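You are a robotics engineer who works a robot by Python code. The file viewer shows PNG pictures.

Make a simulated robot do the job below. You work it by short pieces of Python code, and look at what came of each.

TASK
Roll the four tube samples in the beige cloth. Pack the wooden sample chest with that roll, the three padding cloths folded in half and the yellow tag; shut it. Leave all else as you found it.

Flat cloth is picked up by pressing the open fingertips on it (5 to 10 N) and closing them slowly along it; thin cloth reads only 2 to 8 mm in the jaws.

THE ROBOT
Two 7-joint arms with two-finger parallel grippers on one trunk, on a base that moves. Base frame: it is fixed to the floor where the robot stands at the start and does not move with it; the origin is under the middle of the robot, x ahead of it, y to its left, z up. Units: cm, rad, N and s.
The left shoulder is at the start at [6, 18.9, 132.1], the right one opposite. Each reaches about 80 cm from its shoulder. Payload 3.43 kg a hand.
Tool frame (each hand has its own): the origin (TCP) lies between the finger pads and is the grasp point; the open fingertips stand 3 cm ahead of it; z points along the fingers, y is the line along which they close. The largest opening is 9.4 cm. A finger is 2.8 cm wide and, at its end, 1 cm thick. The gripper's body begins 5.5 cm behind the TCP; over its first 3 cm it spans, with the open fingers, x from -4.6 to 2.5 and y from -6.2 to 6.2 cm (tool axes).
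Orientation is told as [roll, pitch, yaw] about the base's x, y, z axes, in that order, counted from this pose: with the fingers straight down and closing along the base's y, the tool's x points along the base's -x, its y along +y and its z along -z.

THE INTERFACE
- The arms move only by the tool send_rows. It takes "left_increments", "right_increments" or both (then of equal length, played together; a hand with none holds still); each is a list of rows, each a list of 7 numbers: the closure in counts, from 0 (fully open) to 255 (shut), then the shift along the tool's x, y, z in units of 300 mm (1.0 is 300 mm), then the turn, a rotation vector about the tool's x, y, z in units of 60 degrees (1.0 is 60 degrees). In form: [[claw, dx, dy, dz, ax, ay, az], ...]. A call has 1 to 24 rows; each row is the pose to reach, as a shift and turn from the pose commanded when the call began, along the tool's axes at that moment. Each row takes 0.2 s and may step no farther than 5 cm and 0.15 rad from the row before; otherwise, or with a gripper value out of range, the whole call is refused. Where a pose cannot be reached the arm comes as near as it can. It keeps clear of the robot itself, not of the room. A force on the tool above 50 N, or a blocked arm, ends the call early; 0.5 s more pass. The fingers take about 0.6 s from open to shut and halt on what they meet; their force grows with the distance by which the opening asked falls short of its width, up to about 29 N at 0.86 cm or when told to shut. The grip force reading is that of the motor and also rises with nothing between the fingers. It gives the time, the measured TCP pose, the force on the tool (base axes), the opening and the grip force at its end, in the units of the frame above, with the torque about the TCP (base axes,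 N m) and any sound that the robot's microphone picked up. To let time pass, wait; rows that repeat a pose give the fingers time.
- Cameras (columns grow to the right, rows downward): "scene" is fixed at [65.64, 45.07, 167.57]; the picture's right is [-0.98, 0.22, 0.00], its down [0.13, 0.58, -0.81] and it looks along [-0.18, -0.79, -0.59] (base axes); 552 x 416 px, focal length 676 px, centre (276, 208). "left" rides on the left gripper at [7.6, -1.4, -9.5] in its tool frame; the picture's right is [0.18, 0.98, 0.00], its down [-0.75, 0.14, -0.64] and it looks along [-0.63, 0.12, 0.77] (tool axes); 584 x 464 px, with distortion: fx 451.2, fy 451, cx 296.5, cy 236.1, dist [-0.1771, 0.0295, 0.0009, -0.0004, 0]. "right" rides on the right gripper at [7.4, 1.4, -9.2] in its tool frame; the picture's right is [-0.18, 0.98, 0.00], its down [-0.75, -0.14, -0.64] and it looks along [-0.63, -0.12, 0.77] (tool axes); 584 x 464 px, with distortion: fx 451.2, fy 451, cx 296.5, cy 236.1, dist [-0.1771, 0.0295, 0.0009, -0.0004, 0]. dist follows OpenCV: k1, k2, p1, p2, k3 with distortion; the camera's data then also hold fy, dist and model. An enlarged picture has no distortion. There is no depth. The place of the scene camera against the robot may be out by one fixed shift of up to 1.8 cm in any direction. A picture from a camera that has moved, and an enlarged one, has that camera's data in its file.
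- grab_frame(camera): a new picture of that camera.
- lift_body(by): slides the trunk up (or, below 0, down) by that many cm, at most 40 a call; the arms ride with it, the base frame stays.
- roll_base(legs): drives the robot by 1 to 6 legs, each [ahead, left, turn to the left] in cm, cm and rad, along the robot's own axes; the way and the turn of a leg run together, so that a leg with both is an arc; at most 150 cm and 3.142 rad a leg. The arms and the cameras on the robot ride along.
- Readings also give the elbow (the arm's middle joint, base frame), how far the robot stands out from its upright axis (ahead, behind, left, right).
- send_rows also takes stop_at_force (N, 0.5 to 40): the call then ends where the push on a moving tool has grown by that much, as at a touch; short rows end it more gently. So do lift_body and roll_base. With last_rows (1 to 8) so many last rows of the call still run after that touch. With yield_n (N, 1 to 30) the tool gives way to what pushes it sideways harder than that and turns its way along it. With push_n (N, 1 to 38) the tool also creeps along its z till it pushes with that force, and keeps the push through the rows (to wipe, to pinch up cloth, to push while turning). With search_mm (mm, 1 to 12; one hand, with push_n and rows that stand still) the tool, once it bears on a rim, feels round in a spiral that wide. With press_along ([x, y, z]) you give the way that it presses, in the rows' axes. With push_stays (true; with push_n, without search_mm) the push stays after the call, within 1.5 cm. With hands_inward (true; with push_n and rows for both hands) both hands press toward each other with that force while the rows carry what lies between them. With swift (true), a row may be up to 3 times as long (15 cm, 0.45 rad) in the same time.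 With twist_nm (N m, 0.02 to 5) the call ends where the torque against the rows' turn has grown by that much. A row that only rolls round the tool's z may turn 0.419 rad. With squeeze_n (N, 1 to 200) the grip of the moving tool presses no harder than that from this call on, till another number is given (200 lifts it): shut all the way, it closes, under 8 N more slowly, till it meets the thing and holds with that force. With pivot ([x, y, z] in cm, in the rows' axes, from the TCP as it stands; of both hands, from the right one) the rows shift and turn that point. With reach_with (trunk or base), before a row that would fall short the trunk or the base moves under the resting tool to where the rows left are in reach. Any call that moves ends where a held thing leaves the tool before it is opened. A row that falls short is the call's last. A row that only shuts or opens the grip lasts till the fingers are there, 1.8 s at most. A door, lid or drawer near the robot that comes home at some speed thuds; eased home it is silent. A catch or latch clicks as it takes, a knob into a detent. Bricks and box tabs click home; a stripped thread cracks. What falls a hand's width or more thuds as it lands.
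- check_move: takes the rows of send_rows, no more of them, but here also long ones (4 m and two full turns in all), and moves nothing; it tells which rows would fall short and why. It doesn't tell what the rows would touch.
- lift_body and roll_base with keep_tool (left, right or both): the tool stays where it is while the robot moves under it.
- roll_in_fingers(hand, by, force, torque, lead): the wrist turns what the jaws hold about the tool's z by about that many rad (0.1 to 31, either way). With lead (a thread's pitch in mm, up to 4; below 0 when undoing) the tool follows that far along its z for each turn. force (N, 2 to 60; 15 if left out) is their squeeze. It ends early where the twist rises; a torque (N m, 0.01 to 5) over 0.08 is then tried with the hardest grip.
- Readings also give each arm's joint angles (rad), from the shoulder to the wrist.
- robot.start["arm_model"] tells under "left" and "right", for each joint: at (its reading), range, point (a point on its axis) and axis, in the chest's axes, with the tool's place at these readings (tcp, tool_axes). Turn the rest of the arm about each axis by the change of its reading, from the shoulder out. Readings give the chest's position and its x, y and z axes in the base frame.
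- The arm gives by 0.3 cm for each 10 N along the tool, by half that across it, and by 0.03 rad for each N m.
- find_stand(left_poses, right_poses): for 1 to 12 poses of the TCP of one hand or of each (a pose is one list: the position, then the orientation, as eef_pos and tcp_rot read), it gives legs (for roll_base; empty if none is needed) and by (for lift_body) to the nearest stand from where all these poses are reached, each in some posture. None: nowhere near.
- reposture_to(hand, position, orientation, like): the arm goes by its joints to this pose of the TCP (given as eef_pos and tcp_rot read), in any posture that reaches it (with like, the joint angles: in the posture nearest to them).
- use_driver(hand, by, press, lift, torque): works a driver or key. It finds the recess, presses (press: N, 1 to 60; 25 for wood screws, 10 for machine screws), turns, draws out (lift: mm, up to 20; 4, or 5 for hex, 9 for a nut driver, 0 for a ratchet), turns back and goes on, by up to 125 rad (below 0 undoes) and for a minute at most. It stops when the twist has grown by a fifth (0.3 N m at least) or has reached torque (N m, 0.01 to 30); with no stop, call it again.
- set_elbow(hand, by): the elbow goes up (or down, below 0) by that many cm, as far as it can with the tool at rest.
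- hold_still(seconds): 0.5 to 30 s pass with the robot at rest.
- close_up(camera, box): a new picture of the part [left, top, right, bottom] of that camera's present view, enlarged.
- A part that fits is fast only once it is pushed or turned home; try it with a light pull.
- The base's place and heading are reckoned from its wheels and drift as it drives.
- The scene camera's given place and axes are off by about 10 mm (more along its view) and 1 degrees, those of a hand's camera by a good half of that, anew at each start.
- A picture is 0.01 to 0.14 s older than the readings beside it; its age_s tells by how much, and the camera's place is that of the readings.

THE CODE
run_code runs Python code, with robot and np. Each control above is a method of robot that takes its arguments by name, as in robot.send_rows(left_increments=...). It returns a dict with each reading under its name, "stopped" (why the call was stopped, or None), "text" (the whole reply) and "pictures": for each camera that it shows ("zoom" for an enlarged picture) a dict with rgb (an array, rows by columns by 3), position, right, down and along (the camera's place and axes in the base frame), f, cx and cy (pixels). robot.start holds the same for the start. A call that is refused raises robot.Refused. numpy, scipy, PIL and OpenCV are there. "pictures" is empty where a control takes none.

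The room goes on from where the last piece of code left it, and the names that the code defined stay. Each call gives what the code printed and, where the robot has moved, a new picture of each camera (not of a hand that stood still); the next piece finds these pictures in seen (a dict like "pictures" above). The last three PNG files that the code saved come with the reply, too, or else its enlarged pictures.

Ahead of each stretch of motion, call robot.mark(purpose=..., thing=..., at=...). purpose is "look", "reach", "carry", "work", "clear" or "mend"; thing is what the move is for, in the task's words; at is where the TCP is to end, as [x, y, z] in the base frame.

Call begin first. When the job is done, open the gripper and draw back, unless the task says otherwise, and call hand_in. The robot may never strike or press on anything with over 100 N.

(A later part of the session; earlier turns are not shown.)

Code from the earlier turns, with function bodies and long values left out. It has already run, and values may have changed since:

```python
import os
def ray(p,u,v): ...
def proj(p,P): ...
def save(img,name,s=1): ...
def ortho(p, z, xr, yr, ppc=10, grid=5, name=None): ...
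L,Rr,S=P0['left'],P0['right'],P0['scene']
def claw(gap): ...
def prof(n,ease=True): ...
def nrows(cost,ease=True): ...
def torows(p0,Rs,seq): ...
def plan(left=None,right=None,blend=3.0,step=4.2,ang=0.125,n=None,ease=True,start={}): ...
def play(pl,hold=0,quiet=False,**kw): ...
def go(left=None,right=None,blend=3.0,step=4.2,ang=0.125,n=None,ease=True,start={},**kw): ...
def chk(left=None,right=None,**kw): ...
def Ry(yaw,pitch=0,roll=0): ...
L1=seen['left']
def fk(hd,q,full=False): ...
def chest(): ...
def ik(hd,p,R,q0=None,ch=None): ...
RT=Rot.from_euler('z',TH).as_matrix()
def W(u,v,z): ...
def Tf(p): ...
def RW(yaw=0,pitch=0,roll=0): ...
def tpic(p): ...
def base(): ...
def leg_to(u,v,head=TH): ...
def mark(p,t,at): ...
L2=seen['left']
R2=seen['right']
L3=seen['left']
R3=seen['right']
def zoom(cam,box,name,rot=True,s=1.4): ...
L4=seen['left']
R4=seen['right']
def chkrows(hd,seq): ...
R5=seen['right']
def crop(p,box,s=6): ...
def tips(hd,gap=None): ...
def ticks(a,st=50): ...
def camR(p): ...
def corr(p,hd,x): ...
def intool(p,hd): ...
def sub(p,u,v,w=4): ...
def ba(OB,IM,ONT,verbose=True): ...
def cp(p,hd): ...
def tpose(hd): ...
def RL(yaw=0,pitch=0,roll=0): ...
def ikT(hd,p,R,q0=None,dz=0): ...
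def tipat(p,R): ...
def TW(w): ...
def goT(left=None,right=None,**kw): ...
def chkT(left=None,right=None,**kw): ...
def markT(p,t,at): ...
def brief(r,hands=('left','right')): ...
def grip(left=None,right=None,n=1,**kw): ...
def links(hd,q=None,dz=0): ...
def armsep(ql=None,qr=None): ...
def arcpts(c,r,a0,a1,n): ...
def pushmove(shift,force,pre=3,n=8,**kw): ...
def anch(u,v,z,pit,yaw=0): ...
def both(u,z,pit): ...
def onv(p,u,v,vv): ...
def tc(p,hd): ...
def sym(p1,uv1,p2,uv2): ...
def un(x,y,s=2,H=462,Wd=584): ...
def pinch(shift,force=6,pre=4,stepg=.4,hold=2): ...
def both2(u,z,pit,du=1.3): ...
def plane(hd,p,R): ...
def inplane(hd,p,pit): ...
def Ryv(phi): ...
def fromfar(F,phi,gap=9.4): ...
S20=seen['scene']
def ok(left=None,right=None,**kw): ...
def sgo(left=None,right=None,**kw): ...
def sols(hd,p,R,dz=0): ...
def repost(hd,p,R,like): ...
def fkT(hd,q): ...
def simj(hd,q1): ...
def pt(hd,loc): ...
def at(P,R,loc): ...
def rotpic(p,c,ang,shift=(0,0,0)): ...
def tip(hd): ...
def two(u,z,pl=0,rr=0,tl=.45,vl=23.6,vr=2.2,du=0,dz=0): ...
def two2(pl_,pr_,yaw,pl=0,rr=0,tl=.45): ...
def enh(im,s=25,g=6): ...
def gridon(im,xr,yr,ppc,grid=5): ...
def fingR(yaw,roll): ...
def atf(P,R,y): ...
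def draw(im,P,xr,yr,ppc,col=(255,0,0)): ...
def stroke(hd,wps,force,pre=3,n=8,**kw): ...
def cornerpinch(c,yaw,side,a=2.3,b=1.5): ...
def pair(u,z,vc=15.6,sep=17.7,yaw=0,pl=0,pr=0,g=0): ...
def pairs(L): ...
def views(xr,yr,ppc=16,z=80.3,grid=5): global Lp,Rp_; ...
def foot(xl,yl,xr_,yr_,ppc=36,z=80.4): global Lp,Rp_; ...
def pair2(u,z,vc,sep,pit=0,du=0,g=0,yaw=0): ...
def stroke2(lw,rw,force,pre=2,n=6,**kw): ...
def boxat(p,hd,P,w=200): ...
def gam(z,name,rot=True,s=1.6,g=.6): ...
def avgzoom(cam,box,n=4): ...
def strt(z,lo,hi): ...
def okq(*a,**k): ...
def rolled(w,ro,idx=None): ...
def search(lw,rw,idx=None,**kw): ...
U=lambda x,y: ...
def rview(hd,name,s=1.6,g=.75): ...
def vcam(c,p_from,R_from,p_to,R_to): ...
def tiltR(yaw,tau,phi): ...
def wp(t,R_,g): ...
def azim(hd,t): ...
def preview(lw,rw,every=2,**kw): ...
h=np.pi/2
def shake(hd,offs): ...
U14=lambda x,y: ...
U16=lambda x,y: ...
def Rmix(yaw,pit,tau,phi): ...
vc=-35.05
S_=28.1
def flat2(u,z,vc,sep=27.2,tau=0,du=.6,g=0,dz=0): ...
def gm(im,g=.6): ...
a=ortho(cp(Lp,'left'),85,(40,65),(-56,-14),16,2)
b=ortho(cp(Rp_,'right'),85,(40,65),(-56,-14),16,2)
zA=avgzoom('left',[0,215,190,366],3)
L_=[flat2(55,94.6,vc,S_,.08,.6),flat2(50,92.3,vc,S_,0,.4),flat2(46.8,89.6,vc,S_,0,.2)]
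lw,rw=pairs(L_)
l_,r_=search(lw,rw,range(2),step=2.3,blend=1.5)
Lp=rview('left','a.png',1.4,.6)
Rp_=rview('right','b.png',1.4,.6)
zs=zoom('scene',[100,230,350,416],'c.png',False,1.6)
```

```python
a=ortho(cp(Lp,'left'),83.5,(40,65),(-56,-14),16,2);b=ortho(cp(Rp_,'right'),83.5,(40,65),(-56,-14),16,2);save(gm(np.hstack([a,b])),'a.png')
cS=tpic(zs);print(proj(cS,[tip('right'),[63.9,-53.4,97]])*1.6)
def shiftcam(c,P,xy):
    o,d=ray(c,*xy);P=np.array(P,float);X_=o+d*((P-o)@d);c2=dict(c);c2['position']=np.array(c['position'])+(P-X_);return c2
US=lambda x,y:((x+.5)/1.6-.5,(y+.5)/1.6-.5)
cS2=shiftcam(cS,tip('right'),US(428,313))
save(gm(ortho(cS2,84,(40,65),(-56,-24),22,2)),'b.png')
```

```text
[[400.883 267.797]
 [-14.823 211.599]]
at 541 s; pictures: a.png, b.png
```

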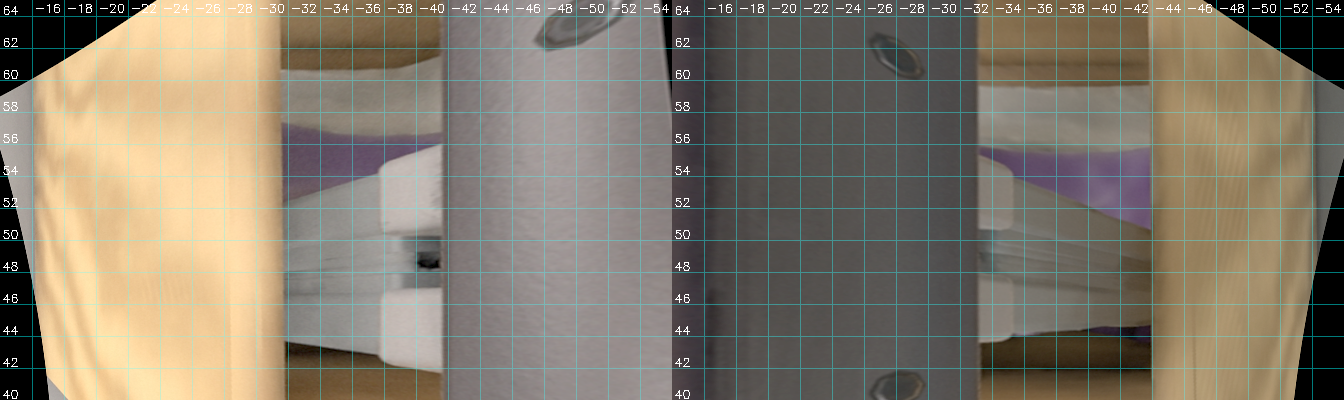

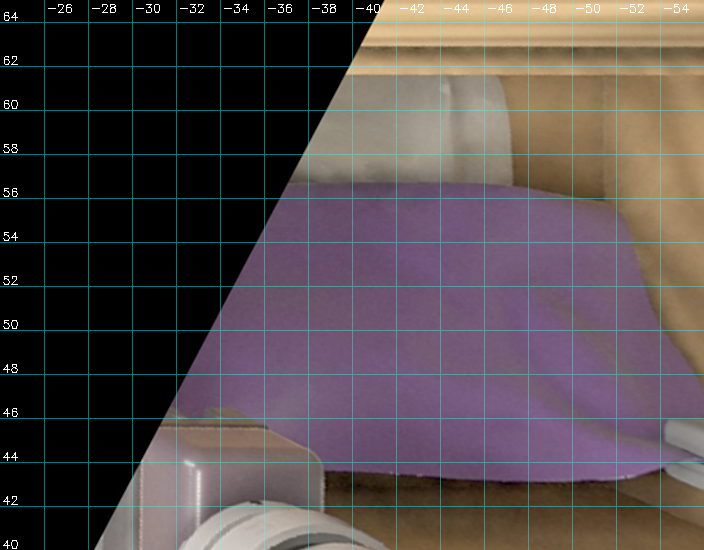

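```python
markT('clear','purple padding cloth',[48,-21,110])
lw,rw=pairs([flat2(47.4,89.4,vc,S_,0,.2)]);r=sgo(lw,rw,n=2)
r=grip(left=2.6,right=2.6)
lw=[wp([47.5,-21,96],RL(-h,0),2.6),wp([47,-23,103],RL(-1.2,0),4),wp([45,-25,107],RL(-.3,.08),5)]
rw=[wp([47.3,-49.1,96],RL(h,0),2.6),wp([46.5,-47,103],RL(1.2,0),4),wp([44.5,-45,107],RL(.3,.08),5)]
l_,r_=search(lw,rw,(0,1),blend=2)
r=sgo(l_,r_,blend=2)
Lp=rview('left','a.png',1.4,.6);Rp_=rview('right','b.png',1.4,.6)
a=ortho(cp(Lp,'left'),84.5,(40,65),(-56,-14),16,2);b=ortho(cp(Rp_,'right'),84.5,(40,65),(-56,-14),16,2);save(gm(np.hstack([a,b])),'c.png')
```

```text
t 542.4 stopped: None
  left T [ 47.48 -21.05  92.39] [ 0.003  0.    -1.57 ] F [-0.1  0.5  0. ] gap 0.17 g 28.9 q [-0.38  1.15  0.14  1.96  0.02 -0.11 -1.2 ]
  right T [ 47.33 -49.05  92.46] [ 0.002 -0.002  1.573] F [-0.3 -0.1  0.1] gap 0.2 g 28.6 q [ 0.06  0.84  0.71  1.67 -0.01 -0.07 -1.63]
t 542.9 stopped: None
  left T [ 47.47 -21.06  92.33] [ 0.002 -0.    -1.57 ] F [-0.1  0.5  0.3] gap 2.58 g 0.0 q [-0.38  1.15  0.14  1.96  0.02 -0.11 -1.2 ]
  right T [ 47.34 -49.07  92.47] [ 0.002 -0.002  1.573] F [-0.2 -0.1  0.1] gap 2.58 g 0.0 q [ 0.06  0.84  0.7   1.67 -0.02 -0.07 -1.63]
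rolls 0 0
t 546.5 stopped: None
  left T [ 45.37 -25.01 110.04] [-0.004  0.082 -0.305] F [-0.4  0.5  0.3] gap 4.9 g 0.0 q [-0.51  0.66  0.    2.2   0.06  0.35  0.15]
  right T [ 44.78 -44.93 109.94] [0.003 0.085 0.301] F [-0.1 -0.2  0. ] gap 4.9 g 0.1 q [-0.1   0.19  0.72  1.95 -0.04  0.36 -0.17]
at 547 s; pictures: scene, right, left, a.png, b.png, c.png
```

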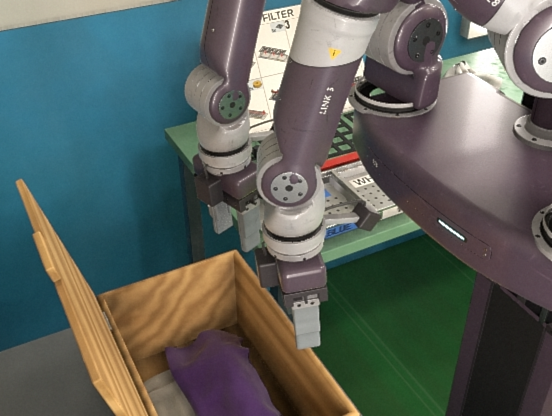

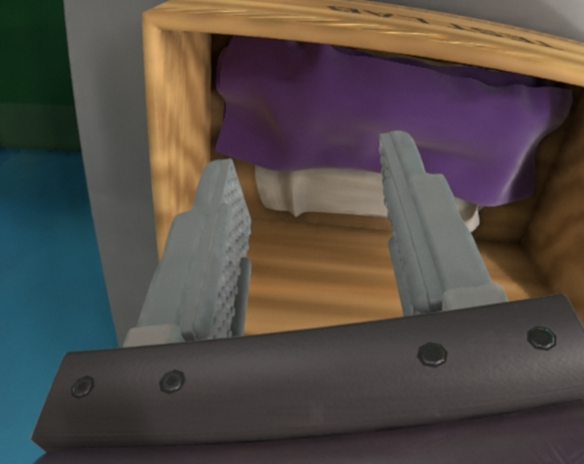

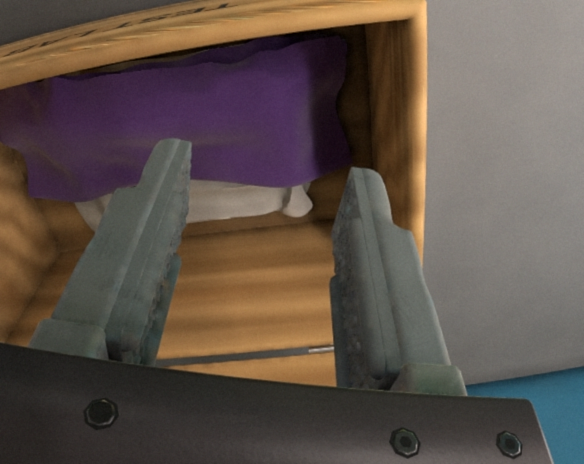

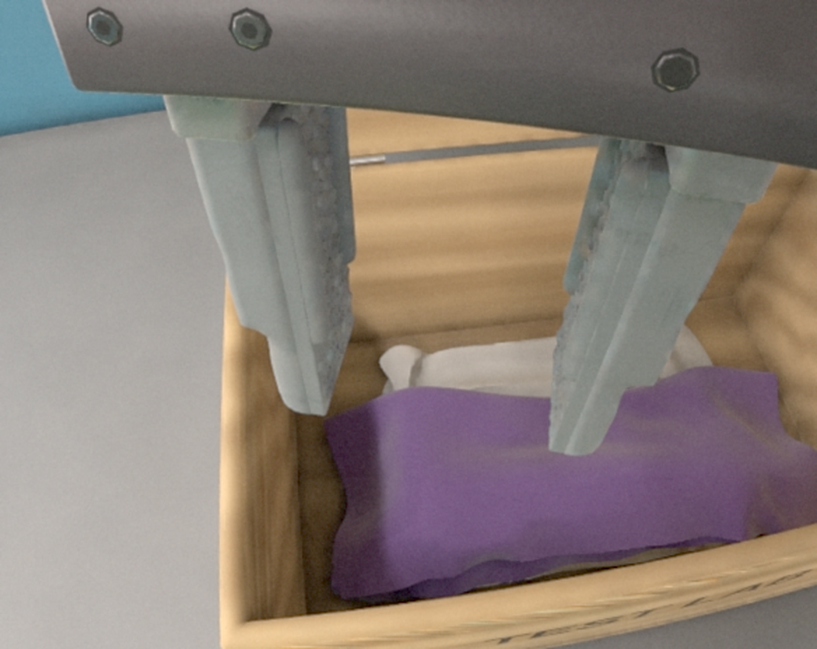

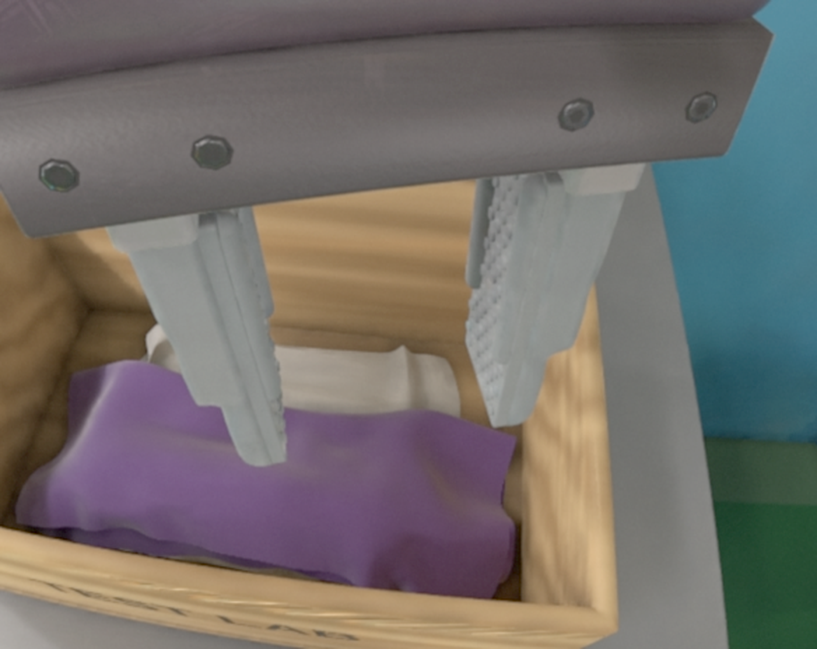

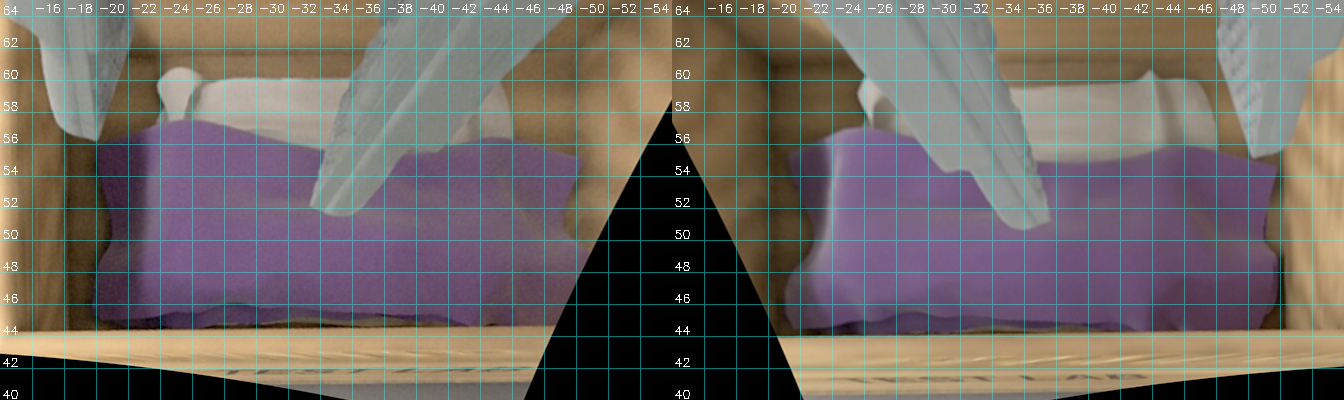

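```python
import inspect
names=['W','Tf','RL','tiltR','Rmix','fingR','azim','tpose','tip','pt','tipat','wp','base','leg_to','upd','brief','sgo','goT','ok','okq','chkT','preview','search','rolled','pairs','pair2','flat2','grip','pinch','pushmove','shake','repost','sols','simj','ikT','fkT','armsep','links','markT','cp','tpic','onz','tri','vcam','shiftcam','proj','ortho','views','foot','rview','zoom','avgzoom','gam','un','boxat','gm','save']
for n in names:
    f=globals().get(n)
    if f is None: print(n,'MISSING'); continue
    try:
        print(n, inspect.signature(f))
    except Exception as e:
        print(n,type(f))
print(base())
```

```text
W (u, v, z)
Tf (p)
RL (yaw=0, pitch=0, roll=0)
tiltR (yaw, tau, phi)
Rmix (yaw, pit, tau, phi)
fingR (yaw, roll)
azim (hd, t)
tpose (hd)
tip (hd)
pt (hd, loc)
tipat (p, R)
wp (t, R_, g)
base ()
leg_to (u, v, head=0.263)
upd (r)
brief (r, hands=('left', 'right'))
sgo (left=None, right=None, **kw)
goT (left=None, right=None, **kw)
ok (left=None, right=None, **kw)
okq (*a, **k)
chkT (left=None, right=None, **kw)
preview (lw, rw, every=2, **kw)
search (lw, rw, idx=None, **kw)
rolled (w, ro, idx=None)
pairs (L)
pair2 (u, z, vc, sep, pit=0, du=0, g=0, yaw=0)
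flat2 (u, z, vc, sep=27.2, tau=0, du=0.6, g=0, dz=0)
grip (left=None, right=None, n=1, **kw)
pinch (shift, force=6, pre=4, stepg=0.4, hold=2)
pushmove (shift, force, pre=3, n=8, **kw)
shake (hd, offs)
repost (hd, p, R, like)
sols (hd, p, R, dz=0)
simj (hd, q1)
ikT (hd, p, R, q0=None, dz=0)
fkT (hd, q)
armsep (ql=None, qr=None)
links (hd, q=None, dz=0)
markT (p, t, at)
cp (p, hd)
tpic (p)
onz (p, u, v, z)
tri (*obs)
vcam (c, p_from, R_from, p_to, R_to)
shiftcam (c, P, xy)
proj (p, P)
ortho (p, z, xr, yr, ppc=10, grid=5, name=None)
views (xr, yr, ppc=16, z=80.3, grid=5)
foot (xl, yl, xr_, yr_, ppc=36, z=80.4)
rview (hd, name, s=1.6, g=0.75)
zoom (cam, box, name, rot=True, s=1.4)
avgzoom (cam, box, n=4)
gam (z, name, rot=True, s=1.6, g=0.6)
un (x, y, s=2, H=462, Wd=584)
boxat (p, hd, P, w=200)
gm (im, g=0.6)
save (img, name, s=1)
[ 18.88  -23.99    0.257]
at 547 s; pictures: none, as the robot has not moved
```

```python
r=robot.grab_frame(camera='scene')
from PIL import Image
Image.fromarray(r['pictures']['scene']['rgb']).resize((1104,832),Image.LANCZOS).save('sc.png')
print(r['text'][:1500])
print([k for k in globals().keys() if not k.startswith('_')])
```

```text
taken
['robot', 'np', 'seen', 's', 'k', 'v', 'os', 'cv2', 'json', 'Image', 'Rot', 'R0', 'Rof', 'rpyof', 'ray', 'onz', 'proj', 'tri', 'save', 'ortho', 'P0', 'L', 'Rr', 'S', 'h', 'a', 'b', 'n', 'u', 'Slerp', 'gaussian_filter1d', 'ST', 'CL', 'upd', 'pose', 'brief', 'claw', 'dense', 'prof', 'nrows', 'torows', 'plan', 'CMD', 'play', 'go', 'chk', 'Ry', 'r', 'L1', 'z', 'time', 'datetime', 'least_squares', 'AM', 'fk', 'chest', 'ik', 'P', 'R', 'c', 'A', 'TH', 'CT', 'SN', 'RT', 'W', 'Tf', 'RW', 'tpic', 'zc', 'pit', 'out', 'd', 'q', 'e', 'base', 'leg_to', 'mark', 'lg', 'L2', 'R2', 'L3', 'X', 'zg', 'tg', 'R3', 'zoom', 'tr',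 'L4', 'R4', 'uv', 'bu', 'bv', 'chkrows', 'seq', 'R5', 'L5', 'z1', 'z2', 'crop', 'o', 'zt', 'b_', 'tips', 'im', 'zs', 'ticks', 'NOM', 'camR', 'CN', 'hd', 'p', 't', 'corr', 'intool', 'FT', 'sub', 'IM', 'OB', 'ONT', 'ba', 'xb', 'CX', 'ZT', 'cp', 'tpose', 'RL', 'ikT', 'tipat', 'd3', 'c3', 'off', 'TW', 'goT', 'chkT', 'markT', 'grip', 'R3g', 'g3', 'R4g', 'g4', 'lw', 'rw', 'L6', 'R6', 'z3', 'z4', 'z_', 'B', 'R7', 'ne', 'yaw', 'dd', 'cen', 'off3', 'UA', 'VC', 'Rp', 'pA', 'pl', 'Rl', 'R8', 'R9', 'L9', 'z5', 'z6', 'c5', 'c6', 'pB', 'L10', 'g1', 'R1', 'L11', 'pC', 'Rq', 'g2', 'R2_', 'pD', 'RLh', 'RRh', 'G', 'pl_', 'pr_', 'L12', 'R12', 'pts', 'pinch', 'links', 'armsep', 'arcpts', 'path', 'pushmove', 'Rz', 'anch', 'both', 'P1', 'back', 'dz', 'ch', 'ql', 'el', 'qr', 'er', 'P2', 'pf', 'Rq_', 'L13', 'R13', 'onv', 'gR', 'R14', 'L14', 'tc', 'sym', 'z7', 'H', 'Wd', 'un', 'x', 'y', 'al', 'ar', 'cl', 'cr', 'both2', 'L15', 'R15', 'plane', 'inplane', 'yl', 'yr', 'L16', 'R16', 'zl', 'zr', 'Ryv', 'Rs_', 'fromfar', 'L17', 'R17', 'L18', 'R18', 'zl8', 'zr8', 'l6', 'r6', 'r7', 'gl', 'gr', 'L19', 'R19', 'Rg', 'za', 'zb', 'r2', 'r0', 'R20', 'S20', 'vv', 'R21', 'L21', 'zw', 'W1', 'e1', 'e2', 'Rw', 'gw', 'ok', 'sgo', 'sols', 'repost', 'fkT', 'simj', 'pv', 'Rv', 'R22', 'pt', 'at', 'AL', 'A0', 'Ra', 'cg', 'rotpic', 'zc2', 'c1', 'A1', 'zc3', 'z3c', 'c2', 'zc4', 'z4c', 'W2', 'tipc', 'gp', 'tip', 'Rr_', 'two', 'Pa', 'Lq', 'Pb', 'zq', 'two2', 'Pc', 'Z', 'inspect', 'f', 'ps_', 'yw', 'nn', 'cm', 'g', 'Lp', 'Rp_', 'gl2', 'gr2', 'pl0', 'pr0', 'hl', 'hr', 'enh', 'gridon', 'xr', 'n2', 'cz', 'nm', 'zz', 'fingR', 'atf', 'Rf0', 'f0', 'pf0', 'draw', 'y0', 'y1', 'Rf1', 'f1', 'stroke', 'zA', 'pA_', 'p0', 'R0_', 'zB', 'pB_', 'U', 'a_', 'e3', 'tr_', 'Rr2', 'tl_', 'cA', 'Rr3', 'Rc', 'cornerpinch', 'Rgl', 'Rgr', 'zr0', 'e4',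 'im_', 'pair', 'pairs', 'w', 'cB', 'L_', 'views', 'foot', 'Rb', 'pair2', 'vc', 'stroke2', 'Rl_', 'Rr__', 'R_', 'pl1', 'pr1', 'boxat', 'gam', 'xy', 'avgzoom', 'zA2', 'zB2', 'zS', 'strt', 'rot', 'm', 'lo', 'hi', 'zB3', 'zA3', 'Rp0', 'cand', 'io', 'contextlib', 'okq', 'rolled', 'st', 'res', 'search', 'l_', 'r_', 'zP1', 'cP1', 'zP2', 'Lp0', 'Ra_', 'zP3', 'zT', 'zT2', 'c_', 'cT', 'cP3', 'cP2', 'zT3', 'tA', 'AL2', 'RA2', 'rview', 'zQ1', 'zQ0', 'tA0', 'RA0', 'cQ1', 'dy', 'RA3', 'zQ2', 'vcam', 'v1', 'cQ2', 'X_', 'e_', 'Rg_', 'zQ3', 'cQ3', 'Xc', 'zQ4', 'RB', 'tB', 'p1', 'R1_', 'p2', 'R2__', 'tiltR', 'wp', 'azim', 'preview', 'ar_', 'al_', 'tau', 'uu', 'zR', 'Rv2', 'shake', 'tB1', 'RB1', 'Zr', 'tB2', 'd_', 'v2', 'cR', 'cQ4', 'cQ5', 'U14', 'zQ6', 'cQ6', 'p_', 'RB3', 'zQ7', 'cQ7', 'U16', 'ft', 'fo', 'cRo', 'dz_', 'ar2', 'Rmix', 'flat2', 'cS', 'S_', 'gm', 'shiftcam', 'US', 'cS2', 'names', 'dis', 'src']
at 547 s; pictures: sc.png
```

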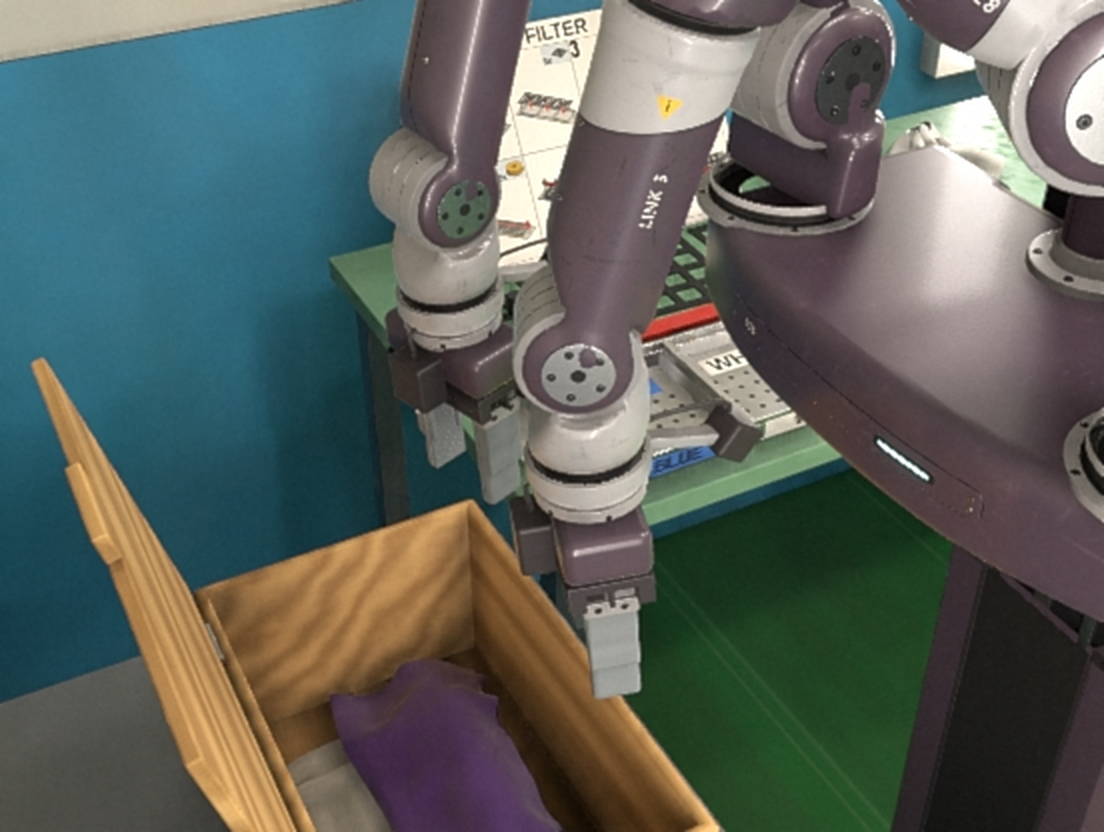

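```python
for k,v in list(globals().items()):
    if isinstance(v,dict) and 'rgb' in v and 'position' in v:
        print(k, np.round(Tf(np.array(v['position'])),0), np.round(RT.T@np.array(v['along']),2), round(v['f']))
import glob
print(sorted(glob.glob('*.png'),key=os.path.getmtime)[:80])
save(robot.start['pictures']['scene']['rgb'],'st_sc.png',2)
```

```text
L [ 27.  -3. 132.] [ 0.64 -0.05 -0.77] 451
Rr [ 19. -29. 138.] [ 0.57 -0.27 -0.77] 451
S [ 75.  26. 168.] [-0.38 -0.71 -0.59] 676
L1 [ 33.  29. 135.] [ 0.56  0.32 -0.77] 451
z [ 75.  26. 168.] [-0.38 -0.71 -0.59] 2668
zc [ 39.  -4. 103.] [0.77 0.61 0.17] 802
L2 [ 29.  47. 135.] [ 0.45  0.46 -0.77] 451
R2 [ 31. -12. 139.] [ 0.62 -0.11 -0.77] 451
L3 [ 37.  20. 119.] [ 0.63  0.12 -0.77] 451
R3 [ 27. -29. 132.] [-0.75 -0.59 -0.28] 451
L4 [ 26.  45. 132.] [-0.28  0.92 -0.28] 451
R4 [ 34.  -5. 131.] [ 0.63 -0.12 -0.77] 451
R5 [ 46.  -8. 122.] [ 0.63 -0.12 -0.77] 451
L5 [ 44.  42. 106.] [-0.12  0.63 -0.77] 451
z1 [44. 28. 93.] [ 0.62 -0.08 -0.78] 779
z2 [42. 10. 93.] [ 0.6  -0.21 -0.77] 536
zs [ 75.  26. 168.] [-0.38 -0.71 -0.59] 1494
L6 [43. 52. 93.] [-0.16  0.63 -0.76] 451
R6 [68. 13. 99.] [ 0.76 -0.47 -0.45] 451
z3 [43. 52. 93.] [-0.16  0.63 -0.76] 2837
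z4 [68. 13. 99.] [ 0.76 -0.47 -0.45] 3415
z_ [68. 13. 99.] [ 0.76 -0.47 -0.45] 3415
R7 [72. 11. 89.] [ 0.75 -0.48 -0.45] 451
R8 [50. 18. 90.] [-0.12 -0.89 -0.44] 451
R9 [ 44. -18. 113.] [ 0.12  0.63 -0.77] 451
L9 [53. -2. 99.] [-0.12  0.63 -0.77] 451
z5 [ 44. -18. 113.] [ 0.12  0.63 -0.77] 2247
z6 [ 44. -18. 113.] [ 0.12  0.63 -0.77] 2070
c5 [ 38. -30. 114.] [ 0.28  0.58 -0.76] 2539
c6 [ 38. -30. 114.] [ 0.28  0.58 -0.76] 2066
L10 [53. -2. 95.] [-0.12  0.63 -0.76] 451
L11 [58. 24. 93.] [ 0.62  0.16 -0.77] 451
Rq [ 62.  -9. 102.] [ 0.12  0.9  -0.41] 451
pl_ [ 41.  25. 103.] [ 0.64 -0.02 -0.77] 451
pr_ [ 40.  -5. 101.] [ 0.45  0.69 -0.57] 451
L12 [38. 21. 95.] [ 0.11 -0.63 -0.77] 451
R12 [ 37. -10.  94.] [ 0.12  0.63 -0.77] 451
L13 [46. 49. 95.] [ 0.11 -0.9  -0.42] 451
R13 [ 49.  -4. 105.] [ 0.12  0.63 -0.76] 451
R14 [ 52.  -2. 101.] [ 0.12  0.63 -0.76] 451
L14 [46. 49. 95.] [ 0.11 -0.9  -0.42] 451
z7 [46. 49. 95.] [ 0.11 -0.9  -0.42] 1364
cl [ 46.  15. 103.] [ 0.61 -0.18 -0.77] 451
cr [ 37. -17. 102.] [ 0.61  0.56 -0.56] 451
L15 [61. 13. 97.] [ 0.85  0.12 -0.52] 451
R15 [60. -1. 96.] [ 0.84 -0.12 -0.52] 451
L16 [ 41.  17. 103.] [ 0.79 -0.17 -0.59] 451
R16 [ 41.  -4. 103.] [ 0.8   0.12 -0.59] 451
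zl [ 44.   6. 103.] [ 0.72 -0.37 -0.59] 550
zr [ 37. -15. 104.] [ 0.81 -0.09 -0.58] 574
L17 [59. 21. 94.] [-0.11 -0.63 -0.77] 451
R17 [ 53. -16. 106.] [ 0.11  0.63 -0.77] 451
L18 [61. 12. 99.] [ 0.63  0.12 -0.77] 451
R18 [60. -2. 98.] [ 0.63 -0.12 -0.76] 451
zl8 [61. 12. 99.] [ 0.63  0.12 -0.77] 1853
zr8 [60. -2. 98.] [ 0.63 -0.12 -0.76] 1850
l6 [ 44.   6. 103.] [ 0.72 -0.37 -0.59] 451
r6 [ 37. -15. 104.] [ 0.81 -0.09 -0.58] 451
r7 [ 47. -31. 107.] [ 0.27  0.58 -0.76] 451
L19 [51. 49. 95.] [ 0.11 -0.9  -0.42] 451
R19 [ 52.  -6. 105.] [ 0.12  0.63 -0.76] 451
za [51. 49. 95.] [ 0.11 -0.9  -0.42] 1020
zb [43. 16. 98.] [ 0.62 -0.14 -0.77] 511
r2 [ 26. -20. 140.] [ 0.58 -0.27 -0.77] 451
r0 [ 10. -32. 140.] [ 0.49 -0.42 -0.77] 451
R20 [ 52. -42. 119.] [ 0.12  0.63 -0.77] 451
S20 [ 75.  26. 168.] [-0.38 -0.71 -0.59] 676
R21 [ 50. -49. 119.] [ 0.11  0.63 -0.77] 451
L21 [ 32.  48. 109.] [ 0.63  0.12 -0.77] 451
zw [ 32.  48. 109.] [ 0.63  0.12 -0.77] 837
R22 [ 44. -15. 105.] [0.42 0.91 0.01] 451
zc2 [ 35. -15. 102.] [0.9  0.39 0.18] 802
c1 [ 83. -30. 106.] [-0.47  0.88  0.02] 451
zc3 [ 39.  -4. 103.] [0.77 0.62 0.17] 927
z3c [ 35. -15. 102.] [0.9  0.39 0.17] 927
c2 [ 47. -25. 104.] [0.64 0.75 0.18] 802
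zc4 [ 48.  -8. 100.] [0.37 0.89 0.26] 956
z4c [ 44. -21.  99.] [0.59 0.76 0.27] 956
Lq [ 34.  23. 129.] [ 0.56  0.12 -0.82] 451
zq [ 34.  23. 129.] [ 0.56  0.12 -0.82] 606
ps_ [ 75.  26. 168.] [-0.38 -0.71 -0.59] 676
Lp [ 39. -24. 120.] [ 0.57 -0.06 -0.82] 451
Rp_ [ 38. -46. 120.] [ 0.57  0.06 -0.82] 451
cz [52. 15. 95.] [ 0.45 -0.45 -0.78] 779
zA [ 56. -13. 106.] [ 0.26 -0.67 -0.7 ] 1190
pA_ [50. 17. 93.] [ 0.58 -0.24 -0.78] 779
zB [ 44. -56. 113.] [ 0.47  0.29 -0.83] 865
pB_ [50. 13. 96.] [ 0.63 -0.11 -0.77] 779
cA [ 42.  14. 127.] [ 0.55 -0.03 -0.84] 602
cB [ 27. -67. 114.] [ 0.55  0.16 -0.82] 1019
zA2 [ 44. -13. 113.] [ 0.48 -0.29 -0.83] 900
zB2 [ 44. -56. 113.] [ 0.48  0.29 -0.83] 842
zS [ 75.  26. 168.] [-0.38 -0.71 -0.59] 2668
zB3 [ 44. -56. 113.] [ 0.48  0.29 -0.83] 2332
zA3 [ 44. -13. 113.] [ 0.48 -0.29 -0.83] 2021
zP1 [ 63.  46. 110.] [ 0.7   0.12 -0.7 ] 566
cP1 [ 72.  30. 109.] [ 0.71 -0.06 -0.7 ] 566
zP2 [ 63.  46. 110.] [ 0.7   0.12 -0.7 ] 1482
Lp0 [ 63.  46. 110.] [ 0.7   0.12 -0.7 ] 451
zP3 [61. 52. 96.] [ 0.83 -0.13 -0.55] 697
zT [ 46.   5. 105.] [0.43 0.91 0.02] 1923
zT2 [ 46.   5. 105.] [0.43 0.91 0.02] 693
c_ [ 45.  -9. 105.] [0.65 0.76 0.02] 1424
cT [ 45.  -9. 105.] [0.65 0.76 0.02] 451
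cP3 [72. 36. 96.] [ 0.76 -0.34 -0.55] 697
cP2 [ 72.  30. 109.] [ 0.71 -0.06 -0.7 ] 1482
zT3 [61. 52. 96.] [ 0.83 -0.13 -0.55] 2271
zQ1 [49. 53. 97.] [ 0.33 -0.94  0.12] 538
zQ0 [ 48.  57. 100.] [ 0.38 -0.92  0.07] 885
cQ1 [62. 39. 96.] [ 0.08 -0.99  0.12] 538
zQ2 [49. 53. 97.] [ 0.33 -0.94  0.12] 538
v1 [81. 32. 96.] [-0.5  -0.86  0.12] 538
cQ2 [62. 39. 96.] [ 0.08 -0.99  0.12] 538
zQ3 [58. 38. 91.] [ 0.3  -0.76  0.57] 822
cQ3 [67. 21. 90.] [ 0.09 -0.81  0.57] 822
zQ4 [63. 29. 91.] [ 0.2  -0.8   0.57] 822
zR [ 58.  19. 137.] [-0.   -0.17 -0.99] 1661
v2 [84. 30. 97.] [-0.58 -0.81  0.12] 538
cR [ 61.   4. 138.] [-0.05 -0.17 -0.98] 1661
cQ4 [68. 18. 90.] [ 0.08 -0.81  0.58] 822
cQ5 [69. 11. 90.] [-0.01 -0.82  0.57] 822
zQ6 [66. 37. 91.] [ 0.03 -0.82  0.57] 582
cQ6 [75. 18. 90.] [-0.18 -0.8   0.57] 582
zQ7 [64. 31. 89.] [ 0.03 -0.82  0.57] 994
cQ7 [71. 13. 88.] [-0.18 -0.79  0.58] 994
cRo [ 62.   5. 138.] [-0.05 -0.17 -0.98] 1661
cS [ 79.   6. 168.] [-0.55 -0.59 -0.59] 1494
cS2 [ 79.   4. 169.] [-0.55 -0.59 -0.59] 1494
['a.png', 'b.png', 'c.png', 'sc.png']
at 547 s; pictures: st_sc.png
```

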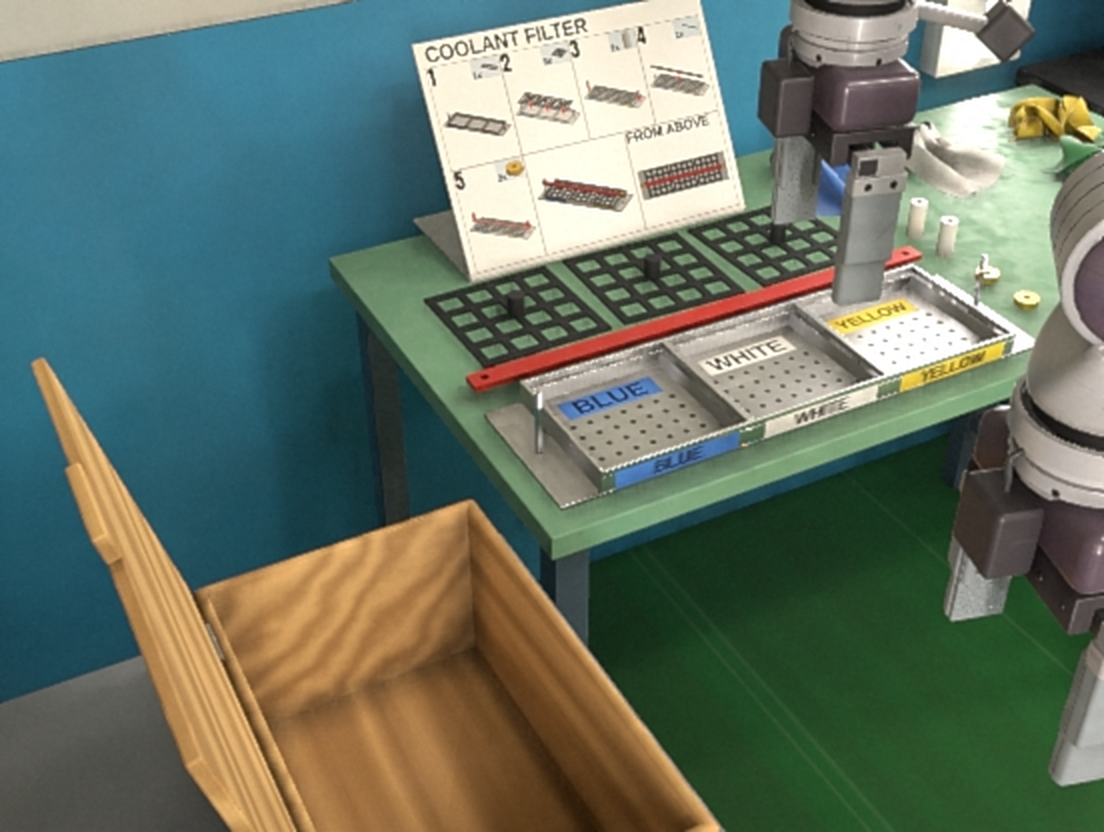

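```python
def mont(ps,cols=2,rot=False):
    ims=[p['rgb'][::-1,::-1] if rot else p['rgb'] for p in ps]
    H_=max(i.shape[0] for i in ims); W_=max(i.shape[1] for i in ims)
    rows=(len(ims)+cols-1)//cols
    M=np.zeros((rows*H_,cols*W_,3),np.uint8)
    for k,i in enumerate(ims):
        M[(k//cols)*H_:(k//cols)*H_+i.shape[0],(k%cols)*W_:(k%cols)*W_+i.shape[1]]=i
    return M
save(mont([L,Rr,L1,L2],rot=True),'a.png',1.3)
save(mont([R2,L3,R3,L4],rot=True),'b.png',1.3)
save(mont([R4,R5,S20,S],rot=False),'c.png',1.3)
```

```text
at 547 s; pictures: a.png, b.png, c.png
```

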